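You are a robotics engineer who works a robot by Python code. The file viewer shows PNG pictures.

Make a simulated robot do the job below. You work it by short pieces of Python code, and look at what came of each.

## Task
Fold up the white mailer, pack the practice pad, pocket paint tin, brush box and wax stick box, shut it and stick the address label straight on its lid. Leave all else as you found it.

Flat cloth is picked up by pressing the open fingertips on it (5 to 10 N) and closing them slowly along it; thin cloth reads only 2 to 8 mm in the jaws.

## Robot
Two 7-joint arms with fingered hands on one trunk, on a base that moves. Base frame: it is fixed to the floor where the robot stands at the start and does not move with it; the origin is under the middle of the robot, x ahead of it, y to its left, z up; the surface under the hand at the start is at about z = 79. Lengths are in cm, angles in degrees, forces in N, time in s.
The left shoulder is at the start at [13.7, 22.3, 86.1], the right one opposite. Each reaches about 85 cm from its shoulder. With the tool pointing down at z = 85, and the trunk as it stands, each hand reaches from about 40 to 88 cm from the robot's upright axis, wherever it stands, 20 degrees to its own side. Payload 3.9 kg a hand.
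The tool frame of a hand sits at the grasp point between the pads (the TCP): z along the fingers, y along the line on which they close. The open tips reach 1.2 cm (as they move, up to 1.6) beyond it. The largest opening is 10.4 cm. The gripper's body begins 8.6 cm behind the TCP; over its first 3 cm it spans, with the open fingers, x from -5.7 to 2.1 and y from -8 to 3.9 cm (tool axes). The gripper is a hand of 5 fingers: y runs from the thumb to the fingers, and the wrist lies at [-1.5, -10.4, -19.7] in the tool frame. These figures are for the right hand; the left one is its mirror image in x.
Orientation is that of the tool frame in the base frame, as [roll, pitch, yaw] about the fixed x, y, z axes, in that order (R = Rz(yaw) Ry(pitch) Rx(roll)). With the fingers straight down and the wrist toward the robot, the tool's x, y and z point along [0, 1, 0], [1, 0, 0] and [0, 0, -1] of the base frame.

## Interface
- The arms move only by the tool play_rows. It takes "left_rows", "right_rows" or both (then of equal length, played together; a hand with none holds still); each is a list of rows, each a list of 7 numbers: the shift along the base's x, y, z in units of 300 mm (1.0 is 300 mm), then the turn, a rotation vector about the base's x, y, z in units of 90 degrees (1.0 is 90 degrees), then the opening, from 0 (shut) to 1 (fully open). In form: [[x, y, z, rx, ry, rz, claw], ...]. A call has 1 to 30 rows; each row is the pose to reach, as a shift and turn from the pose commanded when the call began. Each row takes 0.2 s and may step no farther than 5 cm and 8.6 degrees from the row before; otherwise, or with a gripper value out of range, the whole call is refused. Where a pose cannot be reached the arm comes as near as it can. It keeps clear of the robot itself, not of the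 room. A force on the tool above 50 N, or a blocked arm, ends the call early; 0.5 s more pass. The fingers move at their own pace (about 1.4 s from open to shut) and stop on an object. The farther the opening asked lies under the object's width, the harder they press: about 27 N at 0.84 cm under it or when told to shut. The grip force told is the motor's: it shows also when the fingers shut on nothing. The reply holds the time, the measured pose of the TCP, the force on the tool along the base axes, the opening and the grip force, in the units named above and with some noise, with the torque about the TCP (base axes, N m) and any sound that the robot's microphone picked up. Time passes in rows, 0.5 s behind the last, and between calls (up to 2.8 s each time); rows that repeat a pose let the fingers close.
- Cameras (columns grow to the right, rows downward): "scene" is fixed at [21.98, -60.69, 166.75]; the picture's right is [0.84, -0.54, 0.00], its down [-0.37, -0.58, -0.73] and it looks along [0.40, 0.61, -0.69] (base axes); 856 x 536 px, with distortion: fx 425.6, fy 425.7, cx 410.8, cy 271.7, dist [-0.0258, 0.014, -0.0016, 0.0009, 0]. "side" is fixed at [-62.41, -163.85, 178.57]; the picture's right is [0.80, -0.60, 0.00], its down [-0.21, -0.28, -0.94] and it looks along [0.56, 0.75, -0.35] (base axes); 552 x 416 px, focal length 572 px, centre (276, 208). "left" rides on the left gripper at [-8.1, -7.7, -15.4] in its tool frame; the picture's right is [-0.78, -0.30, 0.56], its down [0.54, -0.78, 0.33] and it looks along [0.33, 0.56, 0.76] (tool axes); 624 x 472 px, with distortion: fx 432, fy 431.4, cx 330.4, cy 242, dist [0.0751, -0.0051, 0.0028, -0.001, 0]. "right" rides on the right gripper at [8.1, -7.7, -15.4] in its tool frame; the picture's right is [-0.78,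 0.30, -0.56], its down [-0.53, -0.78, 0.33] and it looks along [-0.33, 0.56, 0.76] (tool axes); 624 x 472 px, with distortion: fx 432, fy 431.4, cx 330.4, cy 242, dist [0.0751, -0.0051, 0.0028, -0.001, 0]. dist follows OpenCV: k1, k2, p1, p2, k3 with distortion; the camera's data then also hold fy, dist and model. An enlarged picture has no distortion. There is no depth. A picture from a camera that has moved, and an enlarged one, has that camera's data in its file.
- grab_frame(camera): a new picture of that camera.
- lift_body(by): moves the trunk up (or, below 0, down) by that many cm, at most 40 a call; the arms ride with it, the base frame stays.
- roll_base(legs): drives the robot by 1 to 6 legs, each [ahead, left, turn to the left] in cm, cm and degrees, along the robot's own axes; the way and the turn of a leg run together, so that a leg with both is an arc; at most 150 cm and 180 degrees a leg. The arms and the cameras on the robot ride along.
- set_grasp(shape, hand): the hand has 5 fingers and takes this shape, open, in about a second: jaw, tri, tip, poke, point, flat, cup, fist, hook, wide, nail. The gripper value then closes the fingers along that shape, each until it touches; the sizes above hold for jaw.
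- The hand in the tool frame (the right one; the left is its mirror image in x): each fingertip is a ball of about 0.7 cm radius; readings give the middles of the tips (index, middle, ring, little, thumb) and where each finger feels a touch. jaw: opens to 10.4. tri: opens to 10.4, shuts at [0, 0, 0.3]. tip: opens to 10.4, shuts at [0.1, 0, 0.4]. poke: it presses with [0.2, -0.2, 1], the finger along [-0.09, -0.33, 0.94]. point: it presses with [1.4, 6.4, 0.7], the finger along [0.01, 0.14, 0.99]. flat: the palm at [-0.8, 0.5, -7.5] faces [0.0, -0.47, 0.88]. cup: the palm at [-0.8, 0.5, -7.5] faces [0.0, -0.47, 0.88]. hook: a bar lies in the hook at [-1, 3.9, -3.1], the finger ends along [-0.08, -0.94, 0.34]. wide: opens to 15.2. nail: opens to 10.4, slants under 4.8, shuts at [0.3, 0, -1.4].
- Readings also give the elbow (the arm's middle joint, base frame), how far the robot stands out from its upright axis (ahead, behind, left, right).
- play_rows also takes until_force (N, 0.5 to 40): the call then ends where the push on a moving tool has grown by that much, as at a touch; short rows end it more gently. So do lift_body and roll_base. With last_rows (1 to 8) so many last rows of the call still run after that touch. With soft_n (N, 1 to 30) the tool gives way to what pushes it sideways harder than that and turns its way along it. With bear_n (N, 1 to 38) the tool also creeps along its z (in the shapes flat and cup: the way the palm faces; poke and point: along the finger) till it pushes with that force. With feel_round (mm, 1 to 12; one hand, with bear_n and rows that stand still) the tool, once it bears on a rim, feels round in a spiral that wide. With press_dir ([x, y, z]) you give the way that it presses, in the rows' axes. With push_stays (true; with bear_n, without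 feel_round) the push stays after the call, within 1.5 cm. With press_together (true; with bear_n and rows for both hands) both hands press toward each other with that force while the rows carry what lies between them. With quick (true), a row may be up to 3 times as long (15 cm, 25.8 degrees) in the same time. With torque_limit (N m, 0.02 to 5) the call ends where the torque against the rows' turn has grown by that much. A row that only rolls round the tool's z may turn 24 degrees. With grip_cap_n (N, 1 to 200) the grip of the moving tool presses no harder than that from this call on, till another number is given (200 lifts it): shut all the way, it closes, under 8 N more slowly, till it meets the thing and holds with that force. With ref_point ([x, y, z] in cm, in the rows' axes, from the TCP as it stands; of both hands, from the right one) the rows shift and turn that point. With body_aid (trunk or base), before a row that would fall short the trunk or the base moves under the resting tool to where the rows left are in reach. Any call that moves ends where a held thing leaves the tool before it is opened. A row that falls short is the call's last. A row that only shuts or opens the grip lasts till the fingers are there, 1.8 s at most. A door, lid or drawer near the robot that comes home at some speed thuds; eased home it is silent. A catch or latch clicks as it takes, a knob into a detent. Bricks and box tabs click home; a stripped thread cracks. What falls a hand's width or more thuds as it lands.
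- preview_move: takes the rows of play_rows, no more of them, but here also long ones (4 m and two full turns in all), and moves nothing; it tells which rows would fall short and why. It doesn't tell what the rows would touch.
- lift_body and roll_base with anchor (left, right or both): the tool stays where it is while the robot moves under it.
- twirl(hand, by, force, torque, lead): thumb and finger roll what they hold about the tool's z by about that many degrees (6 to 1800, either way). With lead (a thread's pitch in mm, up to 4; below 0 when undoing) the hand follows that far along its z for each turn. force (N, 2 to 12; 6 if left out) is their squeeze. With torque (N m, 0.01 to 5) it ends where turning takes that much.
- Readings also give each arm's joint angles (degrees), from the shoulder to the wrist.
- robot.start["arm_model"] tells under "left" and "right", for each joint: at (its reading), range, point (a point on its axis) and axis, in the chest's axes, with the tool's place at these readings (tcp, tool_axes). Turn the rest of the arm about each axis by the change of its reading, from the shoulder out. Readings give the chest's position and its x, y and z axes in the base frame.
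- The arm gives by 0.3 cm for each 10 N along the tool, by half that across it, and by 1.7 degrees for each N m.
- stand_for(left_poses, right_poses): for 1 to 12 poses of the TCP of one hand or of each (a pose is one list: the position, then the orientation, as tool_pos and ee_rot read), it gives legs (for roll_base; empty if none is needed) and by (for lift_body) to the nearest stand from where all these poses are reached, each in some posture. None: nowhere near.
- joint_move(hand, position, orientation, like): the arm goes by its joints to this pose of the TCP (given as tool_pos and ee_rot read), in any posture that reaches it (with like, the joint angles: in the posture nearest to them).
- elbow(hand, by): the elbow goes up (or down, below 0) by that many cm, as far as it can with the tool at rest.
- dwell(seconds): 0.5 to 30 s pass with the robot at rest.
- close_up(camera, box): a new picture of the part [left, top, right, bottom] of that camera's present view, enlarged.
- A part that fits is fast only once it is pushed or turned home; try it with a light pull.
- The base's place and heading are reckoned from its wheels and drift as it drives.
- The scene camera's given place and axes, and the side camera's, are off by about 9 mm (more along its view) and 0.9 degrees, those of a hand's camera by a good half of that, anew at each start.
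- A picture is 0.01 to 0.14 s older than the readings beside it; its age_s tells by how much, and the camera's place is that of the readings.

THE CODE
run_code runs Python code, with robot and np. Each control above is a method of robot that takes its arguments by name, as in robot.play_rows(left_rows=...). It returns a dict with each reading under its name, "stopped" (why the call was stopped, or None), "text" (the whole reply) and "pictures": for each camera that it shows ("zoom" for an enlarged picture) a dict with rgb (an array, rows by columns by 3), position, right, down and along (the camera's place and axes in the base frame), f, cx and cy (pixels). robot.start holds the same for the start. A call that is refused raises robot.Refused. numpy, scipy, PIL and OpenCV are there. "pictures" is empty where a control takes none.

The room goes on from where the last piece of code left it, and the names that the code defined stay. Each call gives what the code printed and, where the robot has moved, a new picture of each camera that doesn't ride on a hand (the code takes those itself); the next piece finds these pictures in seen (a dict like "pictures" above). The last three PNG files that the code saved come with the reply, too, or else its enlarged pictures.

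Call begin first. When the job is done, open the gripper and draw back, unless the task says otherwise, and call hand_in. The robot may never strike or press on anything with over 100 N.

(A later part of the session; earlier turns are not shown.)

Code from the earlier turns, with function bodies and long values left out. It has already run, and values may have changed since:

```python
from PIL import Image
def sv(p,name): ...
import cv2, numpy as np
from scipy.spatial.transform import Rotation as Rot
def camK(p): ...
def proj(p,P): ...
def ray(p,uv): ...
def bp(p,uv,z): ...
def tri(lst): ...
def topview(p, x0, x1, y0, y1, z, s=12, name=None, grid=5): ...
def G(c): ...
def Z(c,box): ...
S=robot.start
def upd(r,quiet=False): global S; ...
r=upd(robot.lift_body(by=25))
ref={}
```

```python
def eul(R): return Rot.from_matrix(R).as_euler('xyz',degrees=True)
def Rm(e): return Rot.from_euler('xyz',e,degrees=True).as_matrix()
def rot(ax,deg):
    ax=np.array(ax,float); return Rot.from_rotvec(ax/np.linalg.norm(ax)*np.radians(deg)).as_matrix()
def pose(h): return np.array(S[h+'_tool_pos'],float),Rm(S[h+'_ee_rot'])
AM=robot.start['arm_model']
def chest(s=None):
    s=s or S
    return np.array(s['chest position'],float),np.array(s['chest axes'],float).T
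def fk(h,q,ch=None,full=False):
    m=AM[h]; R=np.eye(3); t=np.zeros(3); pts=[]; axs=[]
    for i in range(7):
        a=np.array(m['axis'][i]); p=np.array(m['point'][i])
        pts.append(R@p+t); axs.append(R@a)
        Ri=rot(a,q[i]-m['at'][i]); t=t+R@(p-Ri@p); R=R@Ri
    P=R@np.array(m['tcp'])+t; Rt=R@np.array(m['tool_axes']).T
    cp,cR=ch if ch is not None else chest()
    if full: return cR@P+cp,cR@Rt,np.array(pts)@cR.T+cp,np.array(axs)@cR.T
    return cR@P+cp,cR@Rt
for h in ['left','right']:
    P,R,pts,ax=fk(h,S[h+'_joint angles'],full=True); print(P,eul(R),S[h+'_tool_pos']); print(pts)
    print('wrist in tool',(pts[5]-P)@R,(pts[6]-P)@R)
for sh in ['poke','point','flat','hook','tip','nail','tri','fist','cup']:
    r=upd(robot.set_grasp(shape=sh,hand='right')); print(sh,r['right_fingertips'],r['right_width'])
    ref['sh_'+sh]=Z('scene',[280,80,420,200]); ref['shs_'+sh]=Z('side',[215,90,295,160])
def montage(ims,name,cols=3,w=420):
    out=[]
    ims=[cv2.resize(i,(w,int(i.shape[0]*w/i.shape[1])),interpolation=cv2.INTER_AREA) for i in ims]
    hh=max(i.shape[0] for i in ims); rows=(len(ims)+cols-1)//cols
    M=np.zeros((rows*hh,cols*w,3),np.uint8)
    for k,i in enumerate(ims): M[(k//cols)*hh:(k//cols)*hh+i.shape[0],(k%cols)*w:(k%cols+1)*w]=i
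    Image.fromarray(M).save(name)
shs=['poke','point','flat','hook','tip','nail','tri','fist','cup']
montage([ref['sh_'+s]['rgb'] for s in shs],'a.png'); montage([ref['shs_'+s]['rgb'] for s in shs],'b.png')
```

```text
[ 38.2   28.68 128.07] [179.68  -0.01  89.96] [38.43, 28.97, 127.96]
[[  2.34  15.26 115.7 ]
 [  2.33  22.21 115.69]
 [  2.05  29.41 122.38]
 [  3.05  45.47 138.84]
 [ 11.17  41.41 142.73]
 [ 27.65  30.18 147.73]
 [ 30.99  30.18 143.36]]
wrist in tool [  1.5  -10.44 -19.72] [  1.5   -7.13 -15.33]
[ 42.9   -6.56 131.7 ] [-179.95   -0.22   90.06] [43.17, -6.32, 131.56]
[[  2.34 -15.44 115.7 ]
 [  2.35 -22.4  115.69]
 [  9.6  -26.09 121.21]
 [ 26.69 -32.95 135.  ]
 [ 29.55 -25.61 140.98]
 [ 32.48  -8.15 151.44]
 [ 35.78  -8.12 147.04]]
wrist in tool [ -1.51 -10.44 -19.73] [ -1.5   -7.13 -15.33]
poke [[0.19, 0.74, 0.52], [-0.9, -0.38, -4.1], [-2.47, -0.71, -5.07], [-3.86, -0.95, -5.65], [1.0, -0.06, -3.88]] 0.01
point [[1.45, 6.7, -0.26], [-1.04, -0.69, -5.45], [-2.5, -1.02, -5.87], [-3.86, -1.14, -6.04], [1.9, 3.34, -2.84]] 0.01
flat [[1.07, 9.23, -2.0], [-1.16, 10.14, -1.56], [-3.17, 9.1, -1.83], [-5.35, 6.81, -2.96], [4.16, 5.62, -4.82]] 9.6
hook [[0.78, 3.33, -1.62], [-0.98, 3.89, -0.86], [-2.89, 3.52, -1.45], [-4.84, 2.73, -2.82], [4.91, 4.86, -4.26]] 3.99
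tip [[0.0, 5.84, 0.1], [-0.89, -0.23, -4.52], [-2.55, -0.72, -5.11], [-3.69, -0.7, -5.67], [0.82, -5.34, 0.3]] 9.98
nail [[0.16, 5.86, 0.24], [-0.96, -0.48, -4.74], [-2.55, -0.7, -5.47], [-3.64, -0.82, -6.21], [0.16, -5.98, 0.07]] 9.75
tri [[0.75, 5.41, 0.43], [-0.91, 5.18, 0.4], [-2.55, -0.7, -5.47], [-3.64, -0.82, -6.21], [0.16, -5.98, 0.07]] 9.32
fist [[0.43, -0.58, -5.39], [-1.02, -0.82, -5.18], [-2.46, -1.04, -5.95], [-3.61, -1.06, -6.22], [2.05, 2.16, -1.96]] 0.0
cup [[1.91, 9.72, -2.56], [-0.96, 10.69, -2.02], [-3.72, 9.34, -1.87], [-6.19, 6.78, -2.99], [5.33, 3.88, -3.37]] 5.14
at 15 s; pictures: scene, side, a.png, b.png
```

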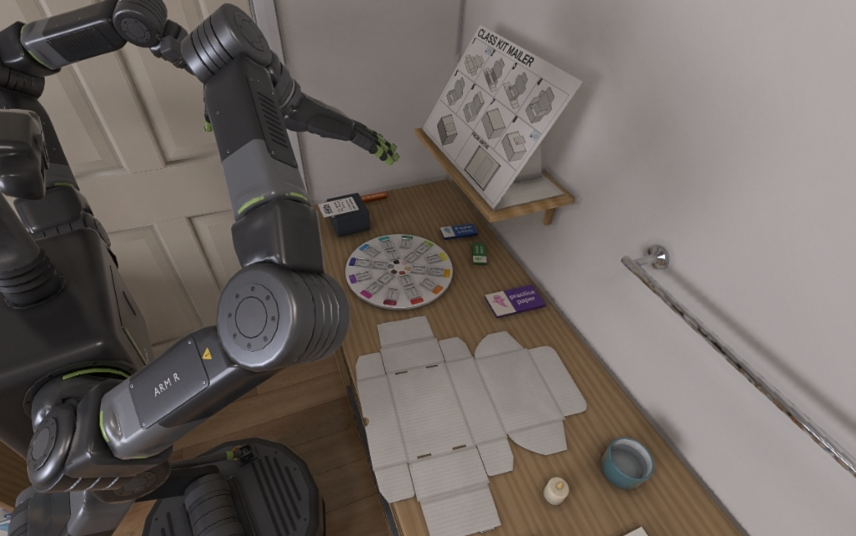

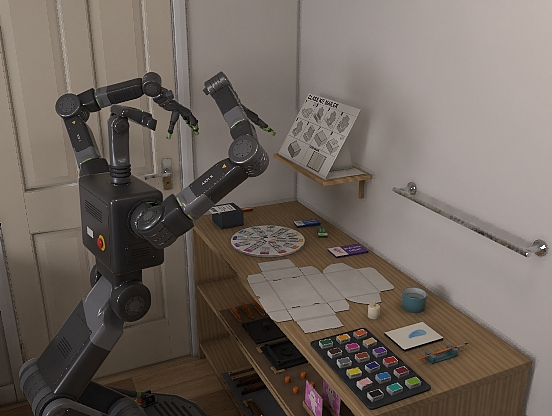

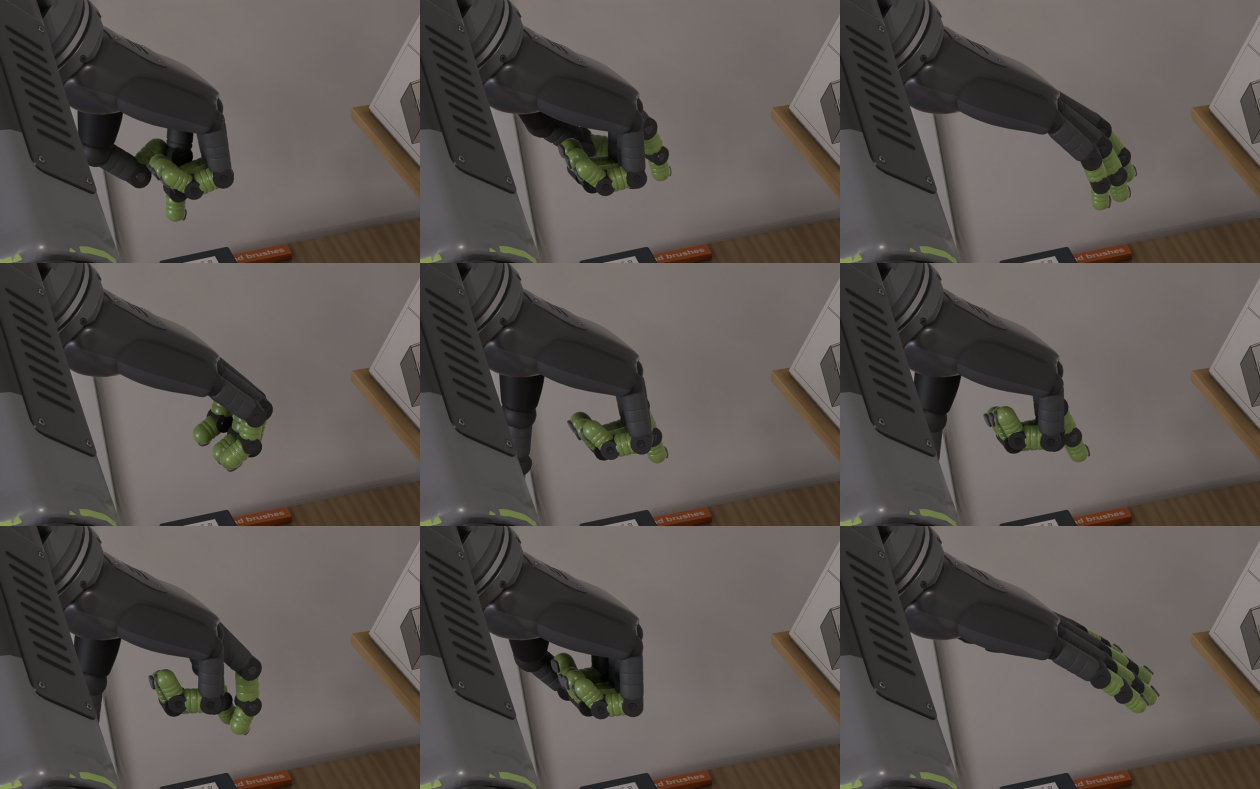

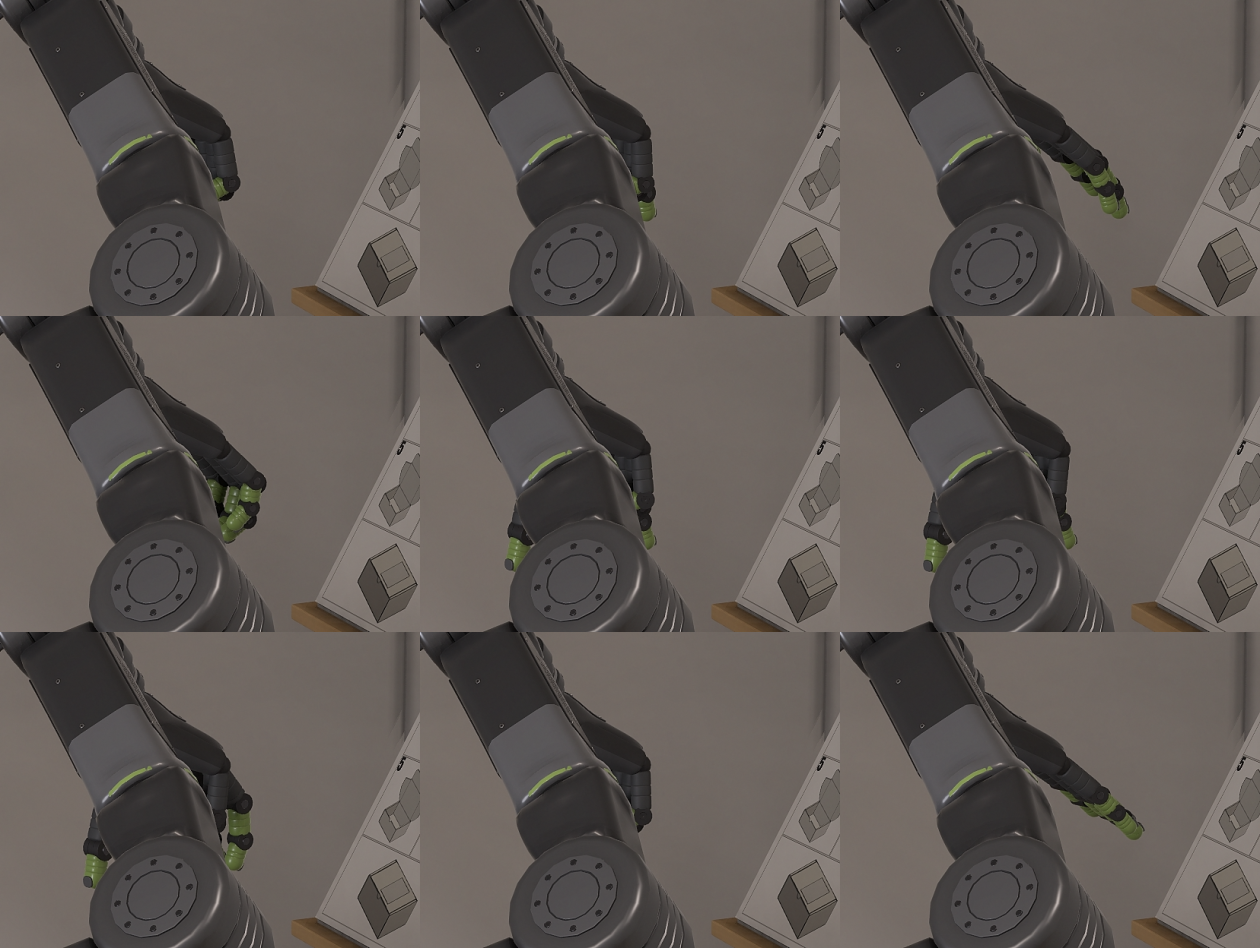

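```python
from scipy.optimize import least_squares
def Rzy(z,y):
    z=np.array(z,float); z/=np.linalg.norm(z); y=np.array(y,float); y=y-z*(y@z); y/=np.linalg.norm(y)
    return np.array([np.cross(y,z),y,z]).T
def ik(h,P,R,q0=None,ch=None,n=1,w=0.02):
    rng=np.array(AM[h]['range']); lo,hi=rng[:,0]+2,rng[:,1]-2; mid=(lo+hi)/2; half=(hi-lo)/2
    sols=[]
    for k in range(n):
        qs=np.clip(np.array(q0 if q0 is not None else S[h+'_joint angles'],float),lo+.1,hi-.1) if k==0 else lo+np.random.rand(7)*(hi-lo)
        def f(q):
            p,r=fk(h,q,ch)
            return np.r_[p-P,Rot.from_matrix(r@R.T).as_rotvec()*30,w*10*((q-mid)/half)**3]
        s=least_squares(f,qs,bounds=(lo,hi),max_nfev=60)
        e=np.linalg.norm(s.fun[:6]); marg=np.min(np.minimum(s.x-rng[:,0],rng[:,1]-s.x))
        if e<0.3 and not any(np.abs(s.x-o[0]).max()<8 for o in sols): sols.append((s.x,marg,fk(h,s.x,ch,True)[2][3]))
    return sols
GRIP={'left':1.0,'right':1.0}
def brief(r):
    o=f"t={r['t']} stopped={r['stopped']}"
    for h in ['left','right']:
        o+=f"\n {h[0].upper()} pos{r[h+'_tool_pos']} rot{r[h+'_ee_rot']} F{r[h+'_force']} w={r[h+'_width']} gf={r[h+'_gripper_force']} q{[int(round(x)) for x in r[h+'_joint angles']]}"
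    known=('t:','left_','right_','trunk','robot x','stands','chest')
    ex=[l for l in r['text'].split('\n') if (not l.startswith(known)) or 'touch' in l or 'mean' in l]
    if ex: o+='\n '+' | '.join(ex)
    print(o)
def slerp(R0,R1,t): return Rot.from_rotvec(Rot.from_matrix(R1@R0.T).as_rotvec()*t).as_matrix()@R0
def ang(R0,R1): return np.degrees(Rot.from_matrix(R1@R0.T).magnitude())
def play(L=None,R=None,step=3.0,astep=6.0,hold=0,show=True,preview=False,**kw):
    # L,R: lists of waypoints (pos,Rmat,grip), any of them None = keep; equal lengths if both
    W={h:w for h,w in (('left',L),('right',R)) if w is not None}
    W={h:([w] if isinstance(w,tuple) else list(w)) for h,w in W.items()}
    n=max(len(w) for w in W.values())
    cur={h:(*pose(h),GRIP[h]) for h in W}; start=dict(cur); seq={h:[] for h in W}
    for i in range(n):
        tg={}
        for h in W:
            w=W[h][min(i,len(W[h])-1)]; w=tuple(w)+(None,)*(3-len(w))
            tg[h]=tuple(cur[h][k] if w[k] is None else (np.array(w[k],float) if k<2 else float(w[k])) for k in range(3))
        m=max(1,*[int(np.ceil(max(np.linalg.norm(tg[h][0]-cur[h][0])/step,ang(cur[h][1],tg[h][1])/astep)-1e-6)) for h in W])
        for h in W:
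            for j in range(1,m+1):
                t=j/m; seq[h].append((cur[h][0]+(tg[h][0]-cur[h][0])*t,slerp(cur[h][1],tg[h][1],t),cur[h][2]+(tg[h][2]-cur[h][2])*t))
            cur[h]=tg[h]
    for h in W: seq[h]+=[seq[h][-1]]*hold
    N=len(next(iter(seq.values())))
    def mk(h,items,s0): return [[*((p-s0[0])/30),*(np.degrees(Rot.from_matrix(r@s0[1].T).as_rotvec())/90),float(np.clip(g,0,1))] for p,r,g in items]
    if preview:
        idx=np.unique(np.linspace(0,N-1,min(N,30)).round().astype(int))
        r=robot.preview_move(**{h+'_rows':np.array(mk(h,[seq[h][i] for i in idx],start[h])).tolist() for h in W}); print(r['text']); return r
    for a in range(0,N,30):
        rows={h+'_rows':np.array(mk(h,seq[h][a:a+30],start[h])).tolist() for h in W}
        r=upd(robot.play_rows(**rows,**kw))
        for h in W: start[h]=seq[h][min(a+29,N-1)]; GRIP[h]=start[h][2]
        if r['stopped']: break
    if show or r['stopped']: brief(r)
    return r
def one(h,wps,**kw): return play(**{h[0].upper():wps},**kw)
def shape(h,s):
    r=upd(robot.set_grasp(shape=s,hand=h)); GRIP[h]=1.0; return r
def jm(h,P,R,like=None):
    kw={} if like is None else {'like':[float(x) for x in like]}
    r=upd(robot.joint_move(hand=h,position=[float(x) for x in P],orientation=[float(x) for x in eul(R)],**kw)); brief(r); return r
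shape('right','point'); shape('left','point')
r=upd(robot.roll_base(legs=[[0,-5,0],[0,0,-16]])); print(r['text'])
```

```text
t: 20.1
left_tool_pos: [44.89, 12.4, 128.05]
left_ee_rot: [-179.9, 0.0, 74.0]
left_force: [0.6, -0.2, 0.7]
left_torque: [0.01, -0.01, -0.02]
left_width: 0.01
left_gripper_force: 0.0
left_shape: point
left_fingertips: [[-1.3, 5.84, 0.36], [0.92, -0.6, -5.74], [2.55, -1.06, -6.42], [3.72, -1.04, -6.64], [-1.84, 3.11, -2.7]]
left_joint angles: [5.0, 133.1, 33.1, 104.5, 121.8, -73.3, 34.5]
left_elbow: [15.55, 37.98, 138.76]
right_tool_pos: [39.73, -22.68, 131.61]
right_ee_rot: [179.9, 0.1, 74.0]
right_force: [-0.6, -0.6, -0.4]
right_torque: [-0.03, -0.01, 0.03]
right_width: 9.63
right_gripper_force: 0.1
right_shape: point
right_fingertips: [[1.38, 6.29, 0.06], [-0.98, -0.67, -5.76], [-2.47, -0.89, -6.3], [-3.72, -1.11, -6.71], [1.81, 2.93, -2.7]]
right_joint angles: [130.3, 22.0, -71.5, 85.8, -91.1, 108.5, -116.3]
right_elbow: [16.66, -43.86, 135.03]
trunk travel left (down, up): [-27.4, 11.8]
robot x, y, heading: [-0.04, -4.96, -15.8]
stands out: [50.2, 38.2, 53.9, 40.0]
chest position: [-1.29, -4.33, 115.81]
chest axes: [[0.9598, -0.2759, -0.0515], [0.2761, 0.9611, -0.0022], [0.0501, -0.0121, 0.9987]]
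at 20 s; pictures: scene, side
```

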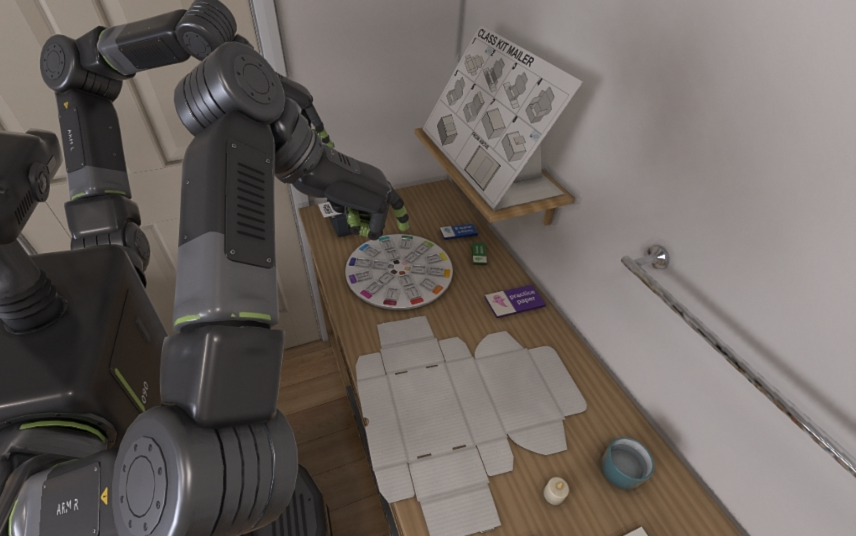

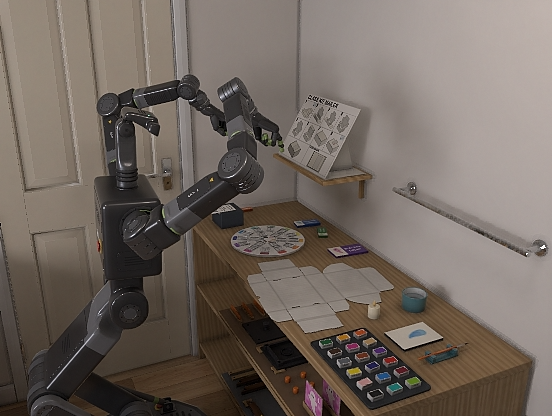

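```python
WO=np.array([51.5,-23.0,79.0]); WA=-19.0
def WR(): return rot([0,0,1],WA)
def W(u,v,z): return WO+WR()@np.array([u,v,z],float)
def toW(P): return (np.array(P,float)-WO)@WR()
def H(yaw=0,pitch=0,roll=0):
    # yaw: heading of tool y in work frame; pitch: fingers tilt forward (along heading); roll: fingers tilt to the left of heading
    R0=Rzy([0,0,-1],[1,0,0])
    return WR()@rot([0,0,1],yaw)@rot([1,0,0],roll)@rot([0,1,0],-pitch)@R0
print(eul(H()),H(0,30)[:,2],H(0,0,30)[:,2])
for h,sg in (('right',-1),('left',1)):
  for nm,P,R in [('a',W(0,sg*14,22),H(-sg*20,15)),('b',W(0,sg*5,2),H(-sg*45,10)),('c',W(0,sg*15,5),H(-sg*90,10))]:
    print(h,nm)
    for q,m,e in ik(h,P,R,n=12): print('   ',q.round(0),round(m),toW(e))
```

```text
[180.   0.  71.] [ 0.47 -0.16 -0.87] [ 0.16  0.47 -0.87]
right a
    [  96.   55.  -90.  115. -128.   55. -125.] 29 [-29.55 -46.47  37.63]
    [-49. 134.  45. 115.  50. -35.  78.] 13 [-30.23 -43.12  50.22]
    [ 80.  54. -70. 115.  50. -63.  48.] 29 [-29.33 -45.96  32.59]
    [ 64.  48. -51. 115.  47. -72.  39.] 29 [-29.13 -44.09  26.9 ]
    [ -49.  134.   45.  115. -129.   35. -102.] 13 [-30.23 -43.15  50.17]
right b
    [  83.   38. -107.   94. -129.   24. -141.] 31 [-23.74 -39.16  31.57]
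    [ 49.  35. -58.  94.  51. -48.   7.] 50 [-29.22 -37.96  18.32]
    [  29.   10.  -17.   94. -145.   71.  159.] 13 [-34.86 -26.06   8.44]
right c
    [ 50.  28. -29.  67.  85. -88. -71.] 27 [-27.74 -35.14  17.87]
    [100. -13. 135.  67.  97.  89.  39.] 10 [-19.23 -14.2   39.31]
    [ 72.  42. -79.  67. -57.  64. 103.] 51 [-25.82 -40.75  27.83]
    [  99.  -14.  131.   67.  -80.  -91. -140.] 9 [-19.34 -13.52  38.53]
    [  75.  -21.   85.   66.  -40. -113. -127.] 2 [-21.73 -10.28  27.37]
left a
    [-56. 142.  53. 109.  53. -35.  74.] 5 [-30.9   43.02  49.4 ]
    [ 82.  44. -72. 109.  50. -63.  46.] 35 [-29.99  45.46  32.27]
    [  97.   45.  -92.  109. -127.   53. -125.] 35 [-30.23  46.04  38.33]
    [ 58.  32. -40. 109.  41. -80.  28.] 35 [-29.82  40.16  21.67]
    [ 50.  20. -26. 109.  33. -88.  17.] 27 [-29.91  34.7   16.93]
    [ 95.  45. -90. 109.  53. -54.  54.] 35 [-30.2   46.06  37.68]
left b
    [  87.   28. -113.   87. -124.   20. -143.] 29 [-24.45  37.92  32.9 ]
    [ 56.  28. -67.  87.  53. -46.   6.] 51 [-29.63  37.6   19.38]
    [ 38.  14. -35.  87.  41. -63. -14.] 37 [-33.83  30.41  11.32]
    [ 75.  30. -94.  87.  58. -31.  22.] 53 [-26.39  39.07  27.34]
left c
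    [ 63.  26. -54.  59. 101. -78. -74.] 37 [-27.56  37.32  22.41]
    [ 98. -17. 135.  59.  97.  88.  45.] 6 [-21.28  16.13  38.14]
at 20 s; pictures: none, as the robot has not moved
```

```python
QN=[70,45,-65,105,50,-60,25]
for h,sg in (('right',-1),('left',1)):
    P=W(-2,sg*18,27); R=H(-sg*30,15)
    s=ik(h,P,R,q0=QN); print(s)
    jm(h,P,R,like=s[0][0])
for c in ['left','right']: sv(G(c),c+'.png')
```

```text
[(array([ 82.48,  62.67, -64.39, 114.26,  70.67, -59.23,  26.82]), np.float64(29.739176810091024), array([  4.24, -58.64, 113.53]))]
t=25.0 stopped=None
 L pos[44.9, 12.16, 128.0] rot[-179.9, -0.1, 74.0] F[0.1, -0.2, 0.7] w=0.01 gf=0.0 q[5, 133, 33, 104, 122, -74, 34]
 R pos[43.77, -39.39, 106.14] rot[165.1, 0.0, 100.8] F[0.0, -0.4, 0.1] w=9.63 gf=0.1 q[82, 62, -63, 114, 71, -60, 27]
[(array([ 85.28,  52.67, -66.92, 109.03,  70.55, -59.39,  25.17]), np.float64(34.97065707856038), array([ 35.62,  33.83, 113.23]))]
t=29.2 stopped=None
 L pos[55.51, -5.29, 105.94] rot[165.1, 0.1, 41.1] F[0.0, -0.1, 0.0] w=0.01 gf=0.0 q[82, 52, -64, 110, 69, -61, 25]
 R pos[43.78, -39.45, 105.93] rot[165.1, -0.1, 100.8] F[-0.3, 0.4, 0.3] w=9.63 gf=0.1 q[80, 62, -61, 115, 70, -61, 27]
at 29 s; pictures: scene, side, left.png, right.png
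```

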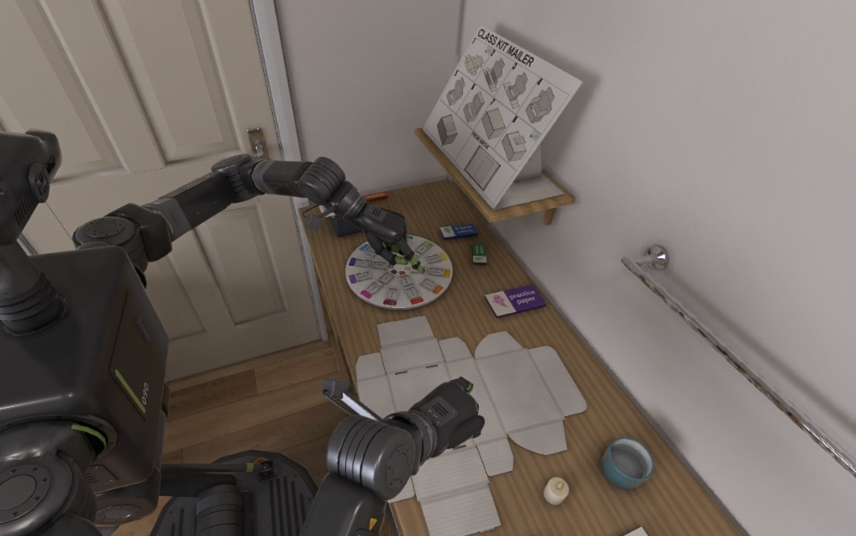

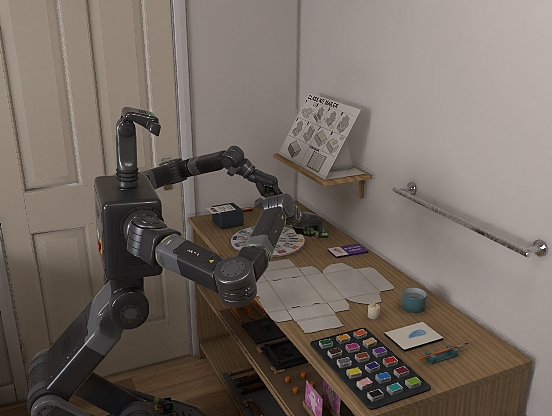

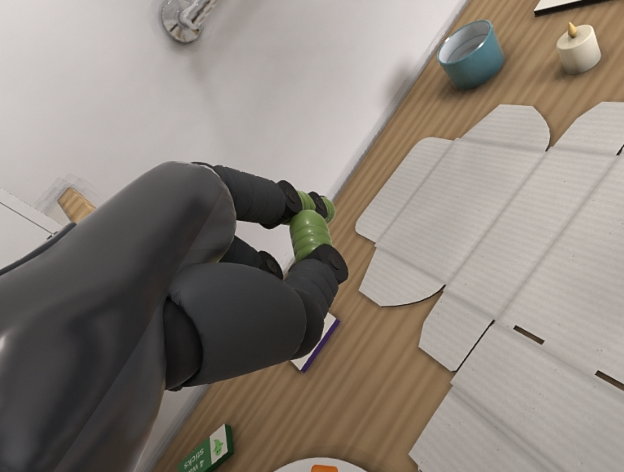

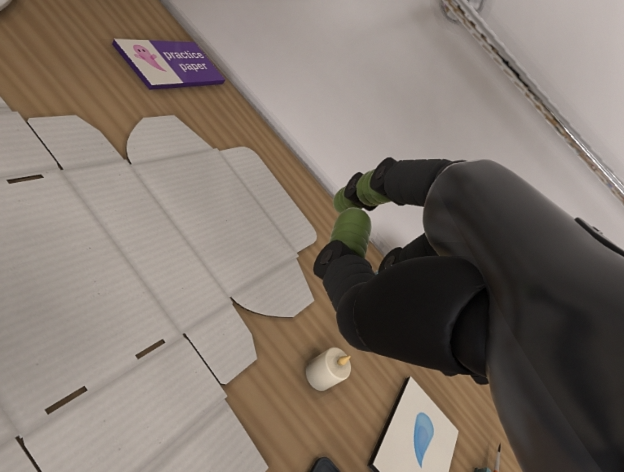

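```python
def topW(p,u0,u1,v0,v1,z=0,s=14,name=None,grid=5):
    Hh=int(round((u1-u0)*s));Ww=int(round((v1-v0)*s))
    U=u1-(np.arange(Hh)+.5)/s; V=v1-(np.arange(Ww)+.5)/s
    UU,VV=np.meshgrid(U,V,indexing='ij')
    P=np.c_[UU.ravel(),VV.ravel(),np.full(UU.size,z)]@WR().T+WO
    uv=proj(p,P).astype(np.float32)
    im=cv2.remap(p['rgb'],uv[:,0].reshape(Hh,Ww),uv[:,1].reshape(Hh,Ww),cv2.INTER_CUBIC)
    if grid:
        ov=im.copy(); tx=[]
        for x in np.arange(np.ceil(u0/grid)*grid,u1+.01,grid):
            r_=int((u1-x)*s); cv2.line(ov,(0,r_),(Ww,r_),(0,255,255),1); tx.append((f'{x:g}',(2,r_-2)))
        for y in np.arange(np.ceil(v0/grid)*grid,v1+.01,grid):
            c_=int((v1-y)*s); cv2.line(ov,(c_,0),(c_,Hh),(0,255,255),1); tx.append((f'{y:g}',(c_+2,12)))
        im=cv2.addWeighted(im,.75,ov,.25,0)
        for t,o in tx: cv2.putText(im,t,o,0,.4,(255,255,0),1)
    if name: Image.fromarray(im).save(name)
    return im
views=[]
def snap(h):
    p=G(h); p['cam']=h; views.append(p); return p
snap('left');snap('right')
for (u,v,z,yaw,pit) in [(-3,14,28,10,-8),(-2,16,20,40,-12),(8,14,26,5,-10)]:
    play(L=(W(u,v,z),H(-yaw,pit)),R=(W(u,-v,z),H(yaw,pit)),hold=2)
    snap('left');snap('right')
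montage([v['rgb'] for v in views],'a.png',cols=4,w=400)
montage([topW(v,-18,38,-30,30,s=7) for v in views],'b.png',cols=4,w=420)
```

```text
t=30.9 stopped=None
 L pos[53.04, -8.75, 107.08] rot[-171.9, -0.2, 60.9] F[-0.8, -0.2, -0.4] w=0.01 gf=0.1 q[96, 33, -71, 97, 72, -91, 47]
 R pos[44.16, -35.22, 107.16] rot[-172.0, -0.2, 81.4] F[-0.3, 0.8, 0.4] w=9.63 gf=0.1 q[93, 42, -66, 102, 72, -94, 48]
 left_mean force: [-0.13, 0.23, -0.32] | right_mean force: [-0.05, -0.08, 0.3] | left joints allow a turn about the tool's z of: [110.0, -120.0] | right joints allow a turn about the tool's z of: [130.0, -120.0]
t=33.7 stopped=None
 L pos[54.96, -7.22, 99.02] rot[-168.3, 0.2, 30.9] F[-0.6, -0.1, -0.5] w=0.01 gf=0.1 q[86, 36, -71, 89, 80, -80, 8]
 R pos[44.36, -37.43, 98.8] rot[-168.0, 0.1, 111.1] F[0.0, 0.5, 0.3] w=9.63 gf=0.1 q[83, 46, -68, 96, 80, -81, 11]
 left_mean force: [0.28, 0.17, 0.03] | right_mean force: [0.04, 0.04, 0.0] | left joints allow a turn about the tool's z of: [90.0, -150.0] | right joints allow a turn about the tool's z of: [160.0, -100.0]
t=35.5 stopped=None
 L pos[63.6, -12.32, 105.11] rot[-169.7, 0.2, 66.2] F[0.1, 0.1, 0.2] w=0.01 gf=0.1 q[95, 19, -72, 63, 68, -85, 34]
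 R pos[54.36, -38.84, 105.11] rot[-169.9, -0.1, 75.9] F[-0.2, 0.0, 0.3] w=9.63 gf=0.0 q[93, 30, -70, 72, 67, -88, 37]
 left_mean force: [0.29, -0.02, -0.03] | right_mean force: [0.37, -0.14, -0.05] | left joints allow a turn about the tool's z of: [60.0, -70.0] | right joints allow a turn about the tool's z of: [80.0, -70.0]
at 36 s; pictures: scene, side, a.png, b.png
```

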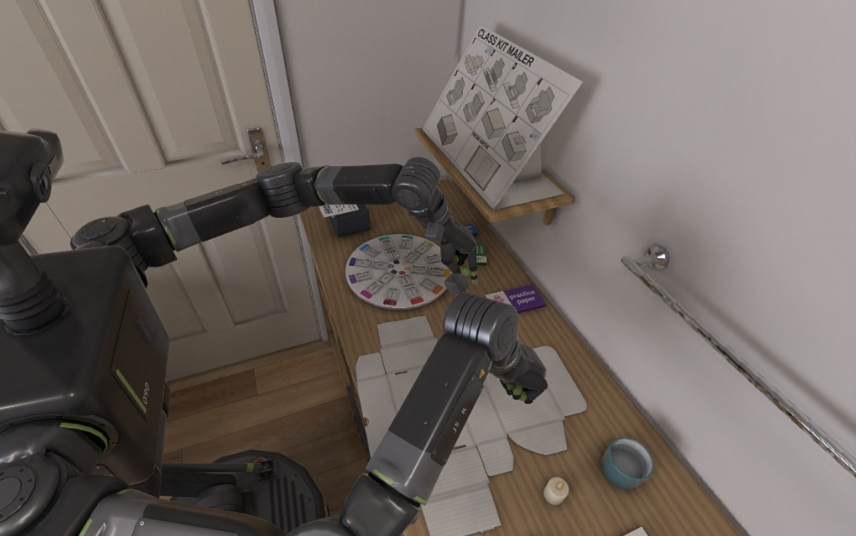

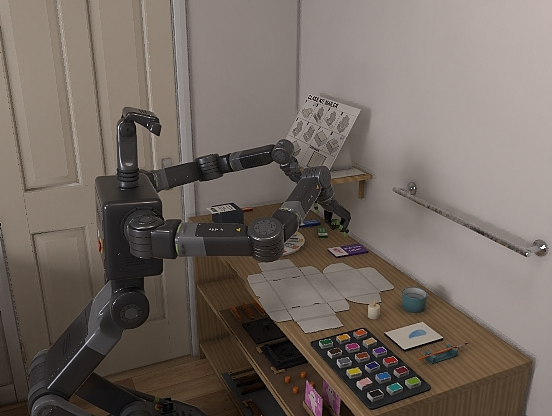

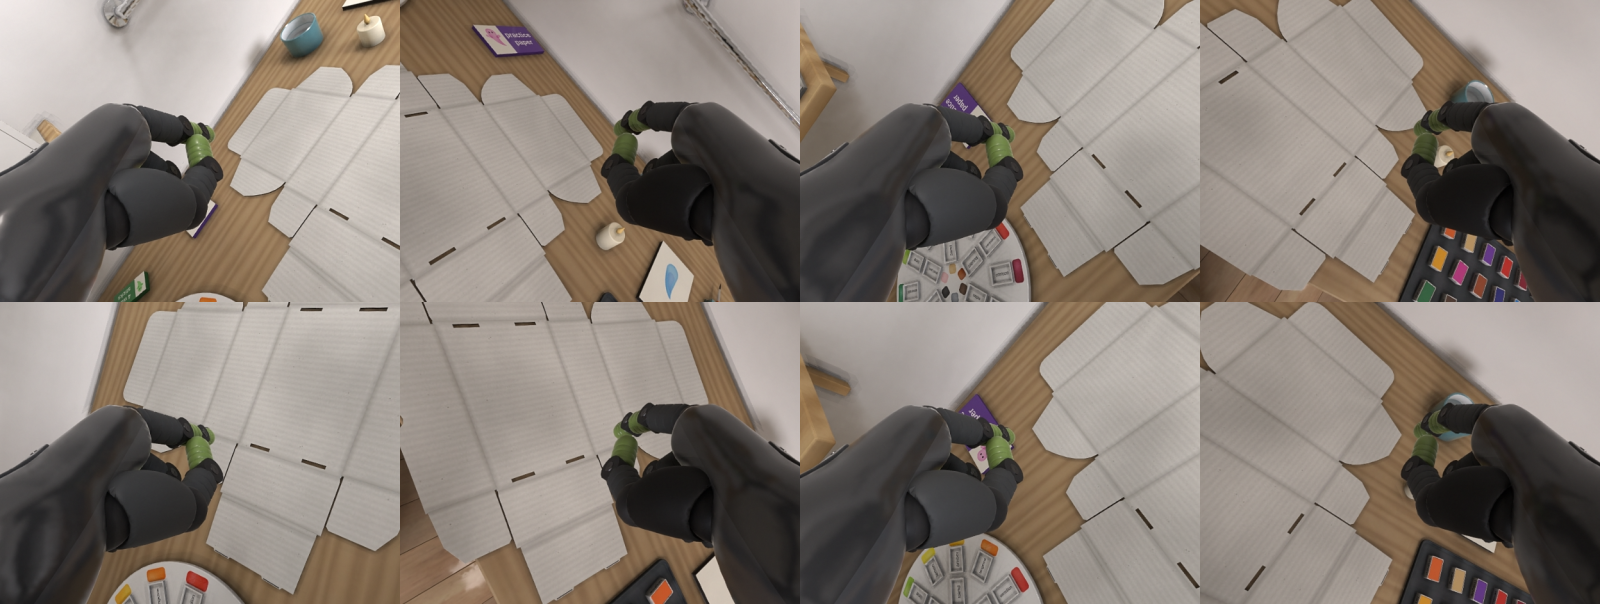

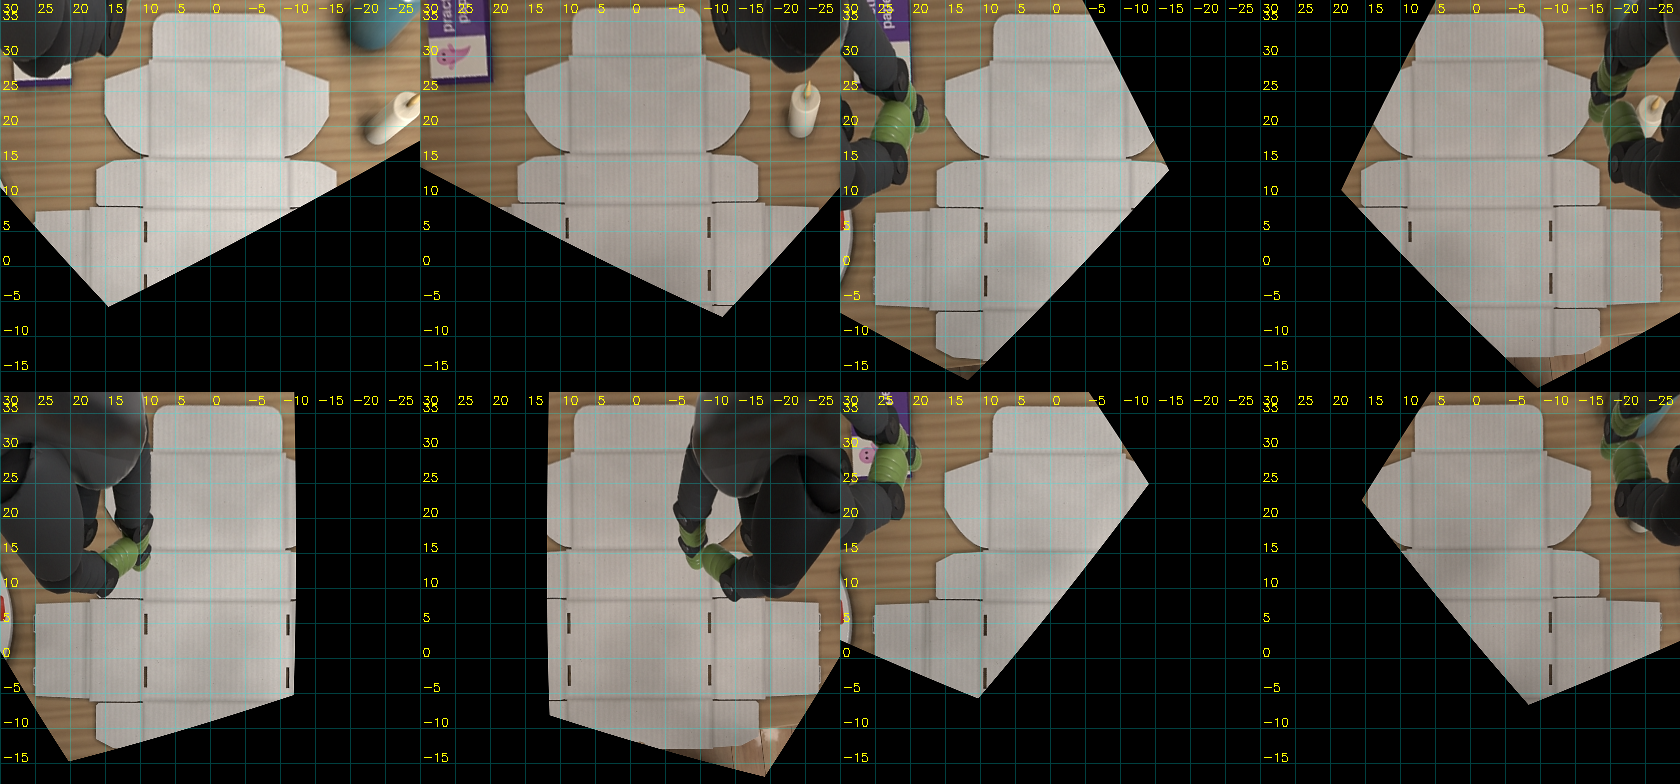

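```python
U0,U1,V0,V1,SC=-20,40,-32,32,20
def px2W(c,r): return np.array([U1-(r+.5)/SC,V1-(c+.5)/SC])
def W2px(u,v): return np.array([(V1-v)*SC-.5,(U1-u)*SC-.5])
base_im=topW(ref['blank'],U0,U1,V0,V1,s=SC,grid=0)
g=cv2.cvtColor(base_im,cv2.COLOR_RGB2GRAY)
def feat(im):
    f=im.astype(np.float32); return cv2.GaussianBlur(f[...,2],(0,0),1.2)
# features given in base xy as seen in the scene top view
fxy=[(58.6,-13.4),(51.4,-10.9),(51.9,-33.1),(44.7,-30.6),(66.4,0.9),(53.9,5.2),(64.6,-8.0),(69.5,-9.5),(68.8,-17),(81.2,-14.9),(81.6,-22.2),(75.2,-40.6),(70.6,-45.7),(62.2,-36.6),(53.3,-41),(58,-42.6),(49.4,-49),(38.9,-36.3),(50.2,-2.8),(45.1,-1.2),(87,-25),(82,-41.2)]
F=[toW([x,y,79])[:2] for x,y in fxy]
obs=[]
fb=feat(base_im); hw=36
allv=views+[dict(ref['sidez'],cam='side')]
sidez2=Z('side',[240,250,400,340])
for vi,vw in enumerate(allv):
    im=topW(vw,U0,U1,V0,V1,s=SC,grid=0); fi=feat(im); out=[]
    for k,f in enumerate(F):
        c,r=W2px(*f).round().astype(int); T=fb[r-hw:r+hw+1,c-hw:c+hw+1]
        sr=45 if vw['cam']!='side' else 75
        c2,r2=(c+int(1.5*SC),r-int(1.4*SC)) if vw['cam']!='side' else (c,r)
        y0,x0=max(0,r2-hw-sr),max(0,c2-hw-sr)
        A=fi[y0:r2+hw+sr+1,x0:c2+hw+sr+1]
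        if A.shape[0]<2*hw+5 or A.shape[1]<2*hw+5: continue
        m=cv2.matchTemplate(A,T,cv2.TM_CCOEFF_NORMED); _,mx,_,(bx,by)=cv2.minMaxLoc(m)
        cc,rr=x0+bx+hw,y0+by+hw
        if mx>0.88 and (im[rr-hw:rr+hw,cc-hw:cc+hw].sum(2)==0).mean()<0.002:
            w=px2W(cc,rr); uv=proj(vw,W(w[0],w[1],0))[0]; obs.append((vi,k,uv)); out.append((k,*(w-px2W(c,r)).round(1)))
    print(vi,vw['cam'],[(o[0],float(o[1]),float(o[2])) for o in out])
for k,f in enumerate(F):
    c,r=W2px(*f).round().astype(int); w=px2W(c,r); obs.append((len(allv),k,proj(ref['blank'],W(w[0],w[1],0))[0]))
allv.append(dict(ref['blank'],cam='scene'))
```

```text
0 left [(0, 1.2, -2.1), (6, 1.2, -2.4), (7, 1.2, -2.4), (8, 1.2, -2.1), (9, 1.1, -2.3), (10, 1.1, -2.1), (11, 0.9, -1.8), (12, 0.9, -1.6), (13, 1.0, -1.6), (20, 1.0, -2.2), (21, 1.0, -1.8)]
1 right [(2, 1.9, -1.9), (3, 2.0, -2.0), (7, 1.7, -2.5), (8, 1.7, -2.3), (9, 1.6, -2.3), (10, 1.6, -2.1), (11, 1.8, -1.8), (12, 1.8, -1.8), (13, 1.8, -1.8), (14, 1.8, -1.8), (15, 1.9, -1.8), (20, 1.8, -2.1), (21, 1.9, -1.8)]
2 left [(0, 1.1, -2.2), (1, 1.1, -2.2), (4, 1.2, -2.6), (5, 1.3, -2.6), (6, 1.1, -2.4), (7, 1.1, -2.4), (8, 1.1, -2.2), (9, 0.9, -2.4), (10, 0.9, -2.2), (13, 0.9, -1.9), (18, 1.3, -2.4), (20, 0.9, -2.3)]
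3 right [(0, 1.2, -2.8), (2, 1.4, -2.2), (3, 1.5, -2.1), (8, 1.1, -2.8), (11, 1.1, -2.1), (12, 1.2, -1.9), (13, 1.2, -2.0), (14, 1.3, -2.0), (15, 1.2, -2.0), (17, 1.6, -2.0), (21, 1.1, -2.1)]
4 left [(0, 1.2, -2.2), (1, 1.3, -2.2), (4, 1.3, -2.6), (18, 1.5, -2.4), (19, 1.5, -2.3), (20, 1.0, -2.2), (21, 1.0, -2.0)]
5 right [(0, 1.3, -2.6), (1, 1.5, -2.7), (2, 1.4, -2.0), (3, 1.5, -2.0), (8, 1.1, -2.6), (10, 0.9, -2.4), (16, 1.4, -1.6), (17, 1.6, -1.8), (20, 1.0, -2.4), (21, 1.2, -1.1)]
6 left [(0, 1.1, -2.1), (4, 1.1, -2.5), (6, 1.1, -2.3), (7, 1.1, -2.3), (8, 1.0, -2.1), (9, 0.9, -2.3), (10, 0.9, -2.1), (20, 0.9, -2.2)]
7 right [(2, 1.5, -2.1), (3, 1.6, -2.1), (10, 1.0, -2.5), (11, 1.2, -2.0), (12, 1.2, -1.9), (13, 1.3, -2.0), (14, 1.4, -1.9), (15, 1.4, -1.9), (16, 1.4, -1.8), (21, 1.1, -2.0)]
8 side [(1, -0.4, -2.8), (2, -0.2, -2.2), (3, -0.1, -2.3), (4, -0.7, -3.2), (5, -0.4, -3.2), (6, -0.6, -2.9), (7, -0.8, -2.8), (8, -0.7, -2.7), (9, -0.9, -2.7), (10, -0.9, -2.5), (11, -0.6, -2.1), (12, -0.4, -2.0), (13, -0.4, -2.2), (14, -0.2, -2.1), (15, -0.3, -2.1), (16, -0.1, -2.0), (17, -0.0, -2.2), (18, -0.3, -3.0), (19, -0.2, -3.0), (20, -0.9, -2.4), (21, -0.6, -2.1)]
at 36 s; pictures: 077_zoom.png
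```

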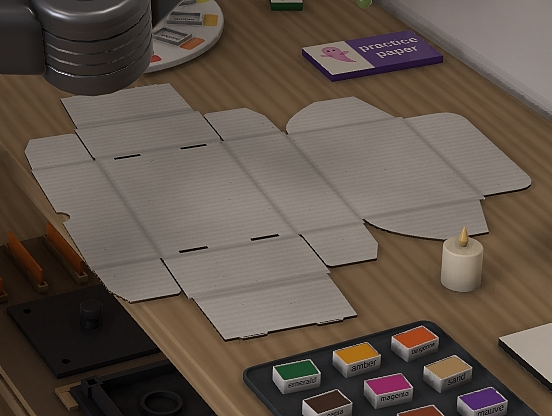

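```python
def tips(h):
    P,R=pose(h); return np.array(S[h+'_fingertips'])@R.T+P
def tipW(h,k=0): return toW(tips(h)[k])
def at(h,Pw,R,k=0,g=None,off=None):
    o=np.array(S[h+'_fingertips'][k]) if off is None else np.array(off)
    return (W(*Pw)-R@o,R,g)
print(S['left_fingertips'],S['right_fingertips'])
play(R=(W(-5,-22,24),H(30,5)),L=at('left',(4,3,6),H(-50,5)))
r=play(L=at('left',(4,3,-0.5),H(-50,5)),step=0.3,until_force=2.5)
print(tipW('left'),r['text'])
```

```text
[[-1.3, 5.84, 0.36], [0.92, -0.6, -5.74], [2.55, -1.06, -6.42], [3.72, -1.04, -6.64], [-1.84, 3.11, -2.7]] [[1.38, 6.29, 0.06], [-0.98, -0.67, -5.76], [-2.47, -0.89, -6.3], [-3.72, -1.11, -6.71], [1.81, 2.93, -2.7]]
t=37.6 stopped=None
 L pos[55.32, -15.66, 84.77] rot[174.7, -0.4, 21.0] F[-0.2, 0.8, -0.7] w=0.01 gf=0.0 q[69, 32, -76, 85, 72, -47, -3]
 R pos[39.76, -42.24, 103.03] rot[174.7, 0.4, 101.1] F[0.0, 0.0, -0.2] w=9.63 gf=0.2 q[80, 66, -62, 115, 77, -67, 21]
 left joints allow a turn about the tool's z of: [80.0, -170.0] | right joints allow a turn about the tool's z of: [150.0, -180.0]
t=42.2 stopped=stopped in row 20 (left hand): the force on the tool changed by as much as was asked; the commanded pose now lies on the row's line, as far along as the tool got
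 L pos[55.3, -15.72, 79.42] rot[175.0, 0.0, 21.1] F[-0.5, 0.0, 0.3] w=9.58 gf=0.0 q[64, 30, -76, 80, 71, -42, -7]
 R pos[39.73, -42.12, 102.98] rot[175.0, 0.3, 101.0] F[-0.4, 0.1, 0.7] w=9.63 gf=0.0 q[80, 66, -62, 115, 77, -67, 21]
 left joints allow a turn about the tool's z of: [70.0, -160.0] | stopped in row 20 (left hand): the force on the tool changed by as much as was asked; the commanded pose now lies on the row's line, as far along as the tool got
[4.17 2.41 1.08] t: 42.2
left_tool_pos: [55.3, -15.72, 79.42]
left_ee_rot: [175.0, 0.0, 21.1]
left_force: [-0.5, 0.0, 0.3]
left_torque: [0.01, 0.03, -0.02]
left_width: 9.58
left_gripper_force: 0.0
left_shape: point
left_fingertips: [[-1.43, 6.3, -0.11], [0.92, -0.6, -5.74], [2.55, -1.06, -6.42], [3.72, -1.04, -6.64], [-1.84, 3.11, -2.7]]
left_joint angles: [64.4, 29.7, -76.4, 79.8, 70.6, -42.5, -6.8]
left_elbow: [37.63, 22.78, 101.99]
right_tool_pos: [39.73, -42.12, 102.98]
right_ee_rot: [175.0, 0.3, 101.0]
right_force: [-0.4, 0.1, 0.7]
right_torque: [-0.01, 0.02, -0.04]
right_width: 9.63
right_gripper_force: 0.0
right_shape: point
right_fingertips: [[1.38, 6.29, 0.06], [-0.98, -0.67, -5.76], [-2.47, -0.89, -6.3], [-3.72, -1.11, -6.71], [1.81, 2.93, -2.7]]
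right_joint angles: [79.5, 66.2, -61.8, 114.8, 76.6, -67.2, 21.3]
right_elbow: [2.61, -59.25, 112.92]
left joints allow a turn about the tool's z of: [70.0, -160.0]
trunk travel left (down, up): [-27.3, 11.8]
robot x, y, heading: [-0.04, -4.98, -15.8]
stands out: [62.1, 38.2, 44.2, 59.1]
chest position: [-1.28, -4.68, 115.81]
chest axes: [[0.9599, -0.2752, -0.0534], [0.2756, 0.9613, 0.0009], [0.0511, -0.0156, 0.9986]]
stopped in row 20 (left hand): the force on the tool changed by as much as was asked; the commanded pose now lies on the row's line, as far along as the tool got
at 42 s; pictures: scene, side
```

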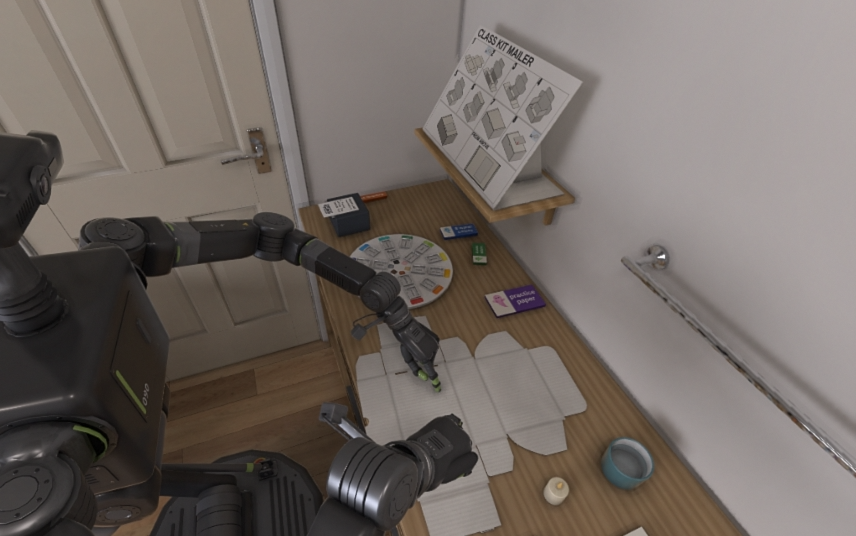

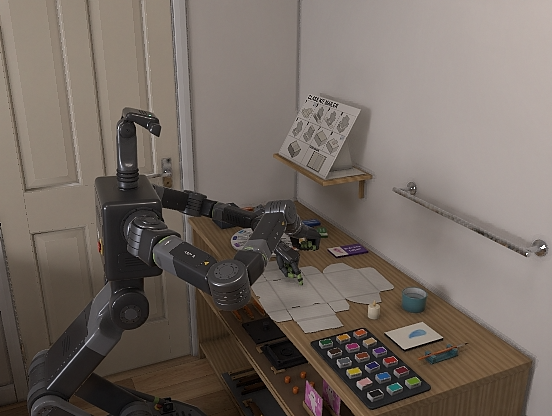

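```python
r=play(L=(None,None,None),hold=7,bear_n=4,press_dir=[0,0,-1]); print(tipW('left'),S['left_fingertips'])
r=upd(robot.dwell(seconds=0.6)); print(r['text']); print(tipW('left'))
sv(Z('scene',[380,330,500,410]),'a.png'); sv(G('left'),'b.png')
```

```text
t=44.3 stopped=None
 L pos[55.39, -15.66, 79.11] rot[174.4, 0.0, 20.9] F[-0.4, 1.1, 3.4] w=9.58 gf=0.1 q[64, 30, -76, 79, 71, -42, -8]
 R pos[39.69, -42.11, 103.02] rot[175.0, 0.3, 101.0] F[-0.2, 0.0, 0.6] w=9.63 gf=0.1 q[80, 66, -62, 115, 77, -67, 21]
 left_mean force: [-0.19, 0.66, 2.4] | left_touch: [[-1.35, 6.32, 0.29], -, -, -, -] | right_mean force: [-0.03, -0.1, 0.05] | left joints allow a turn about the tool's z of: [70.0, -160.0]
[4.21 2.49 0.83] [[-1.43, 6.3, -0.11], [0.92, -0.6, -5.74], [2.55, -1.06, -6.42], [3.72, -1.04, -6.64], [-1.84, 3.11, -2.7]]
t: 44.9
left_tool_pos: [55.42, -15.73, 79.2]
left_ee_rot: [174.4, 0.0, 20.9]
left_force: [-0.6, 0.7, 3.5]
left_mean force: [-0.22, 0.74, 4.23]
left_torque: [-0.24, -0.05, -0.01]
left_width: 9.58
left_gripper_force: 0.1
left_shape: point
left_fingertips: [[-1.42, 6.32, -0.06], [0.92, -0.6, -5.74], [2.55, -1.06, -6.42], [3.72, -1.04, -6.64], [-1.84, 3.11, -2.7]]
left_touch: [[-1.35, 6.17, 0.42], -, -, -, -]
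left_joint angles: [63.9, 29.5, -76.3, 79.3, 70.8, -41.7, -7.5]
left_elbow: [37.39, 22.71, 101.73]
right_tool_pos: [39.69, -42.12, 103.01]
right_ee_rot: [175.0, 0.3, 101.0]
right_force: [0.2, 0.9, 0.3]
right_mean force: [-0.14, 0.1, 0.03]
right_torque: [-0.02, -0.03, -0.02]
right_width: 9.63
right_gripper_force: 0.1
right_shape: point
right_fingertips: [[1.38, 6.29, 0.06], [-0.98, -0.67, -5.76], [-2.47, -0.89, -6.3], [-3.72, -1.11, -6.71], [1.81, 2.93, -2.7]]
right_joint angles: [79.5, 66.1, -61.8, 114.8, 76.6, -67.2, 21.3]
right_elbow: [2.61, -59.25, 112.92]
trunk travel left (down, up): [-27.3, 11.8]
robot x, y, heading: [-0.04, -4.98, -15.8]
stands out: [62.1, 38.2, 44.2, 59.1]
chest position: [-1.35, -4.66, 115.81]
chest axes: [[0.9599, -0.2753, -0.0527], [0.2757, 0.9612, 0.0009], [0.0504, -0.0154, 0.9986]]
[4.28 2.42 0.88]
at 45 s; pictures: scene, side, a.png, b.png
```

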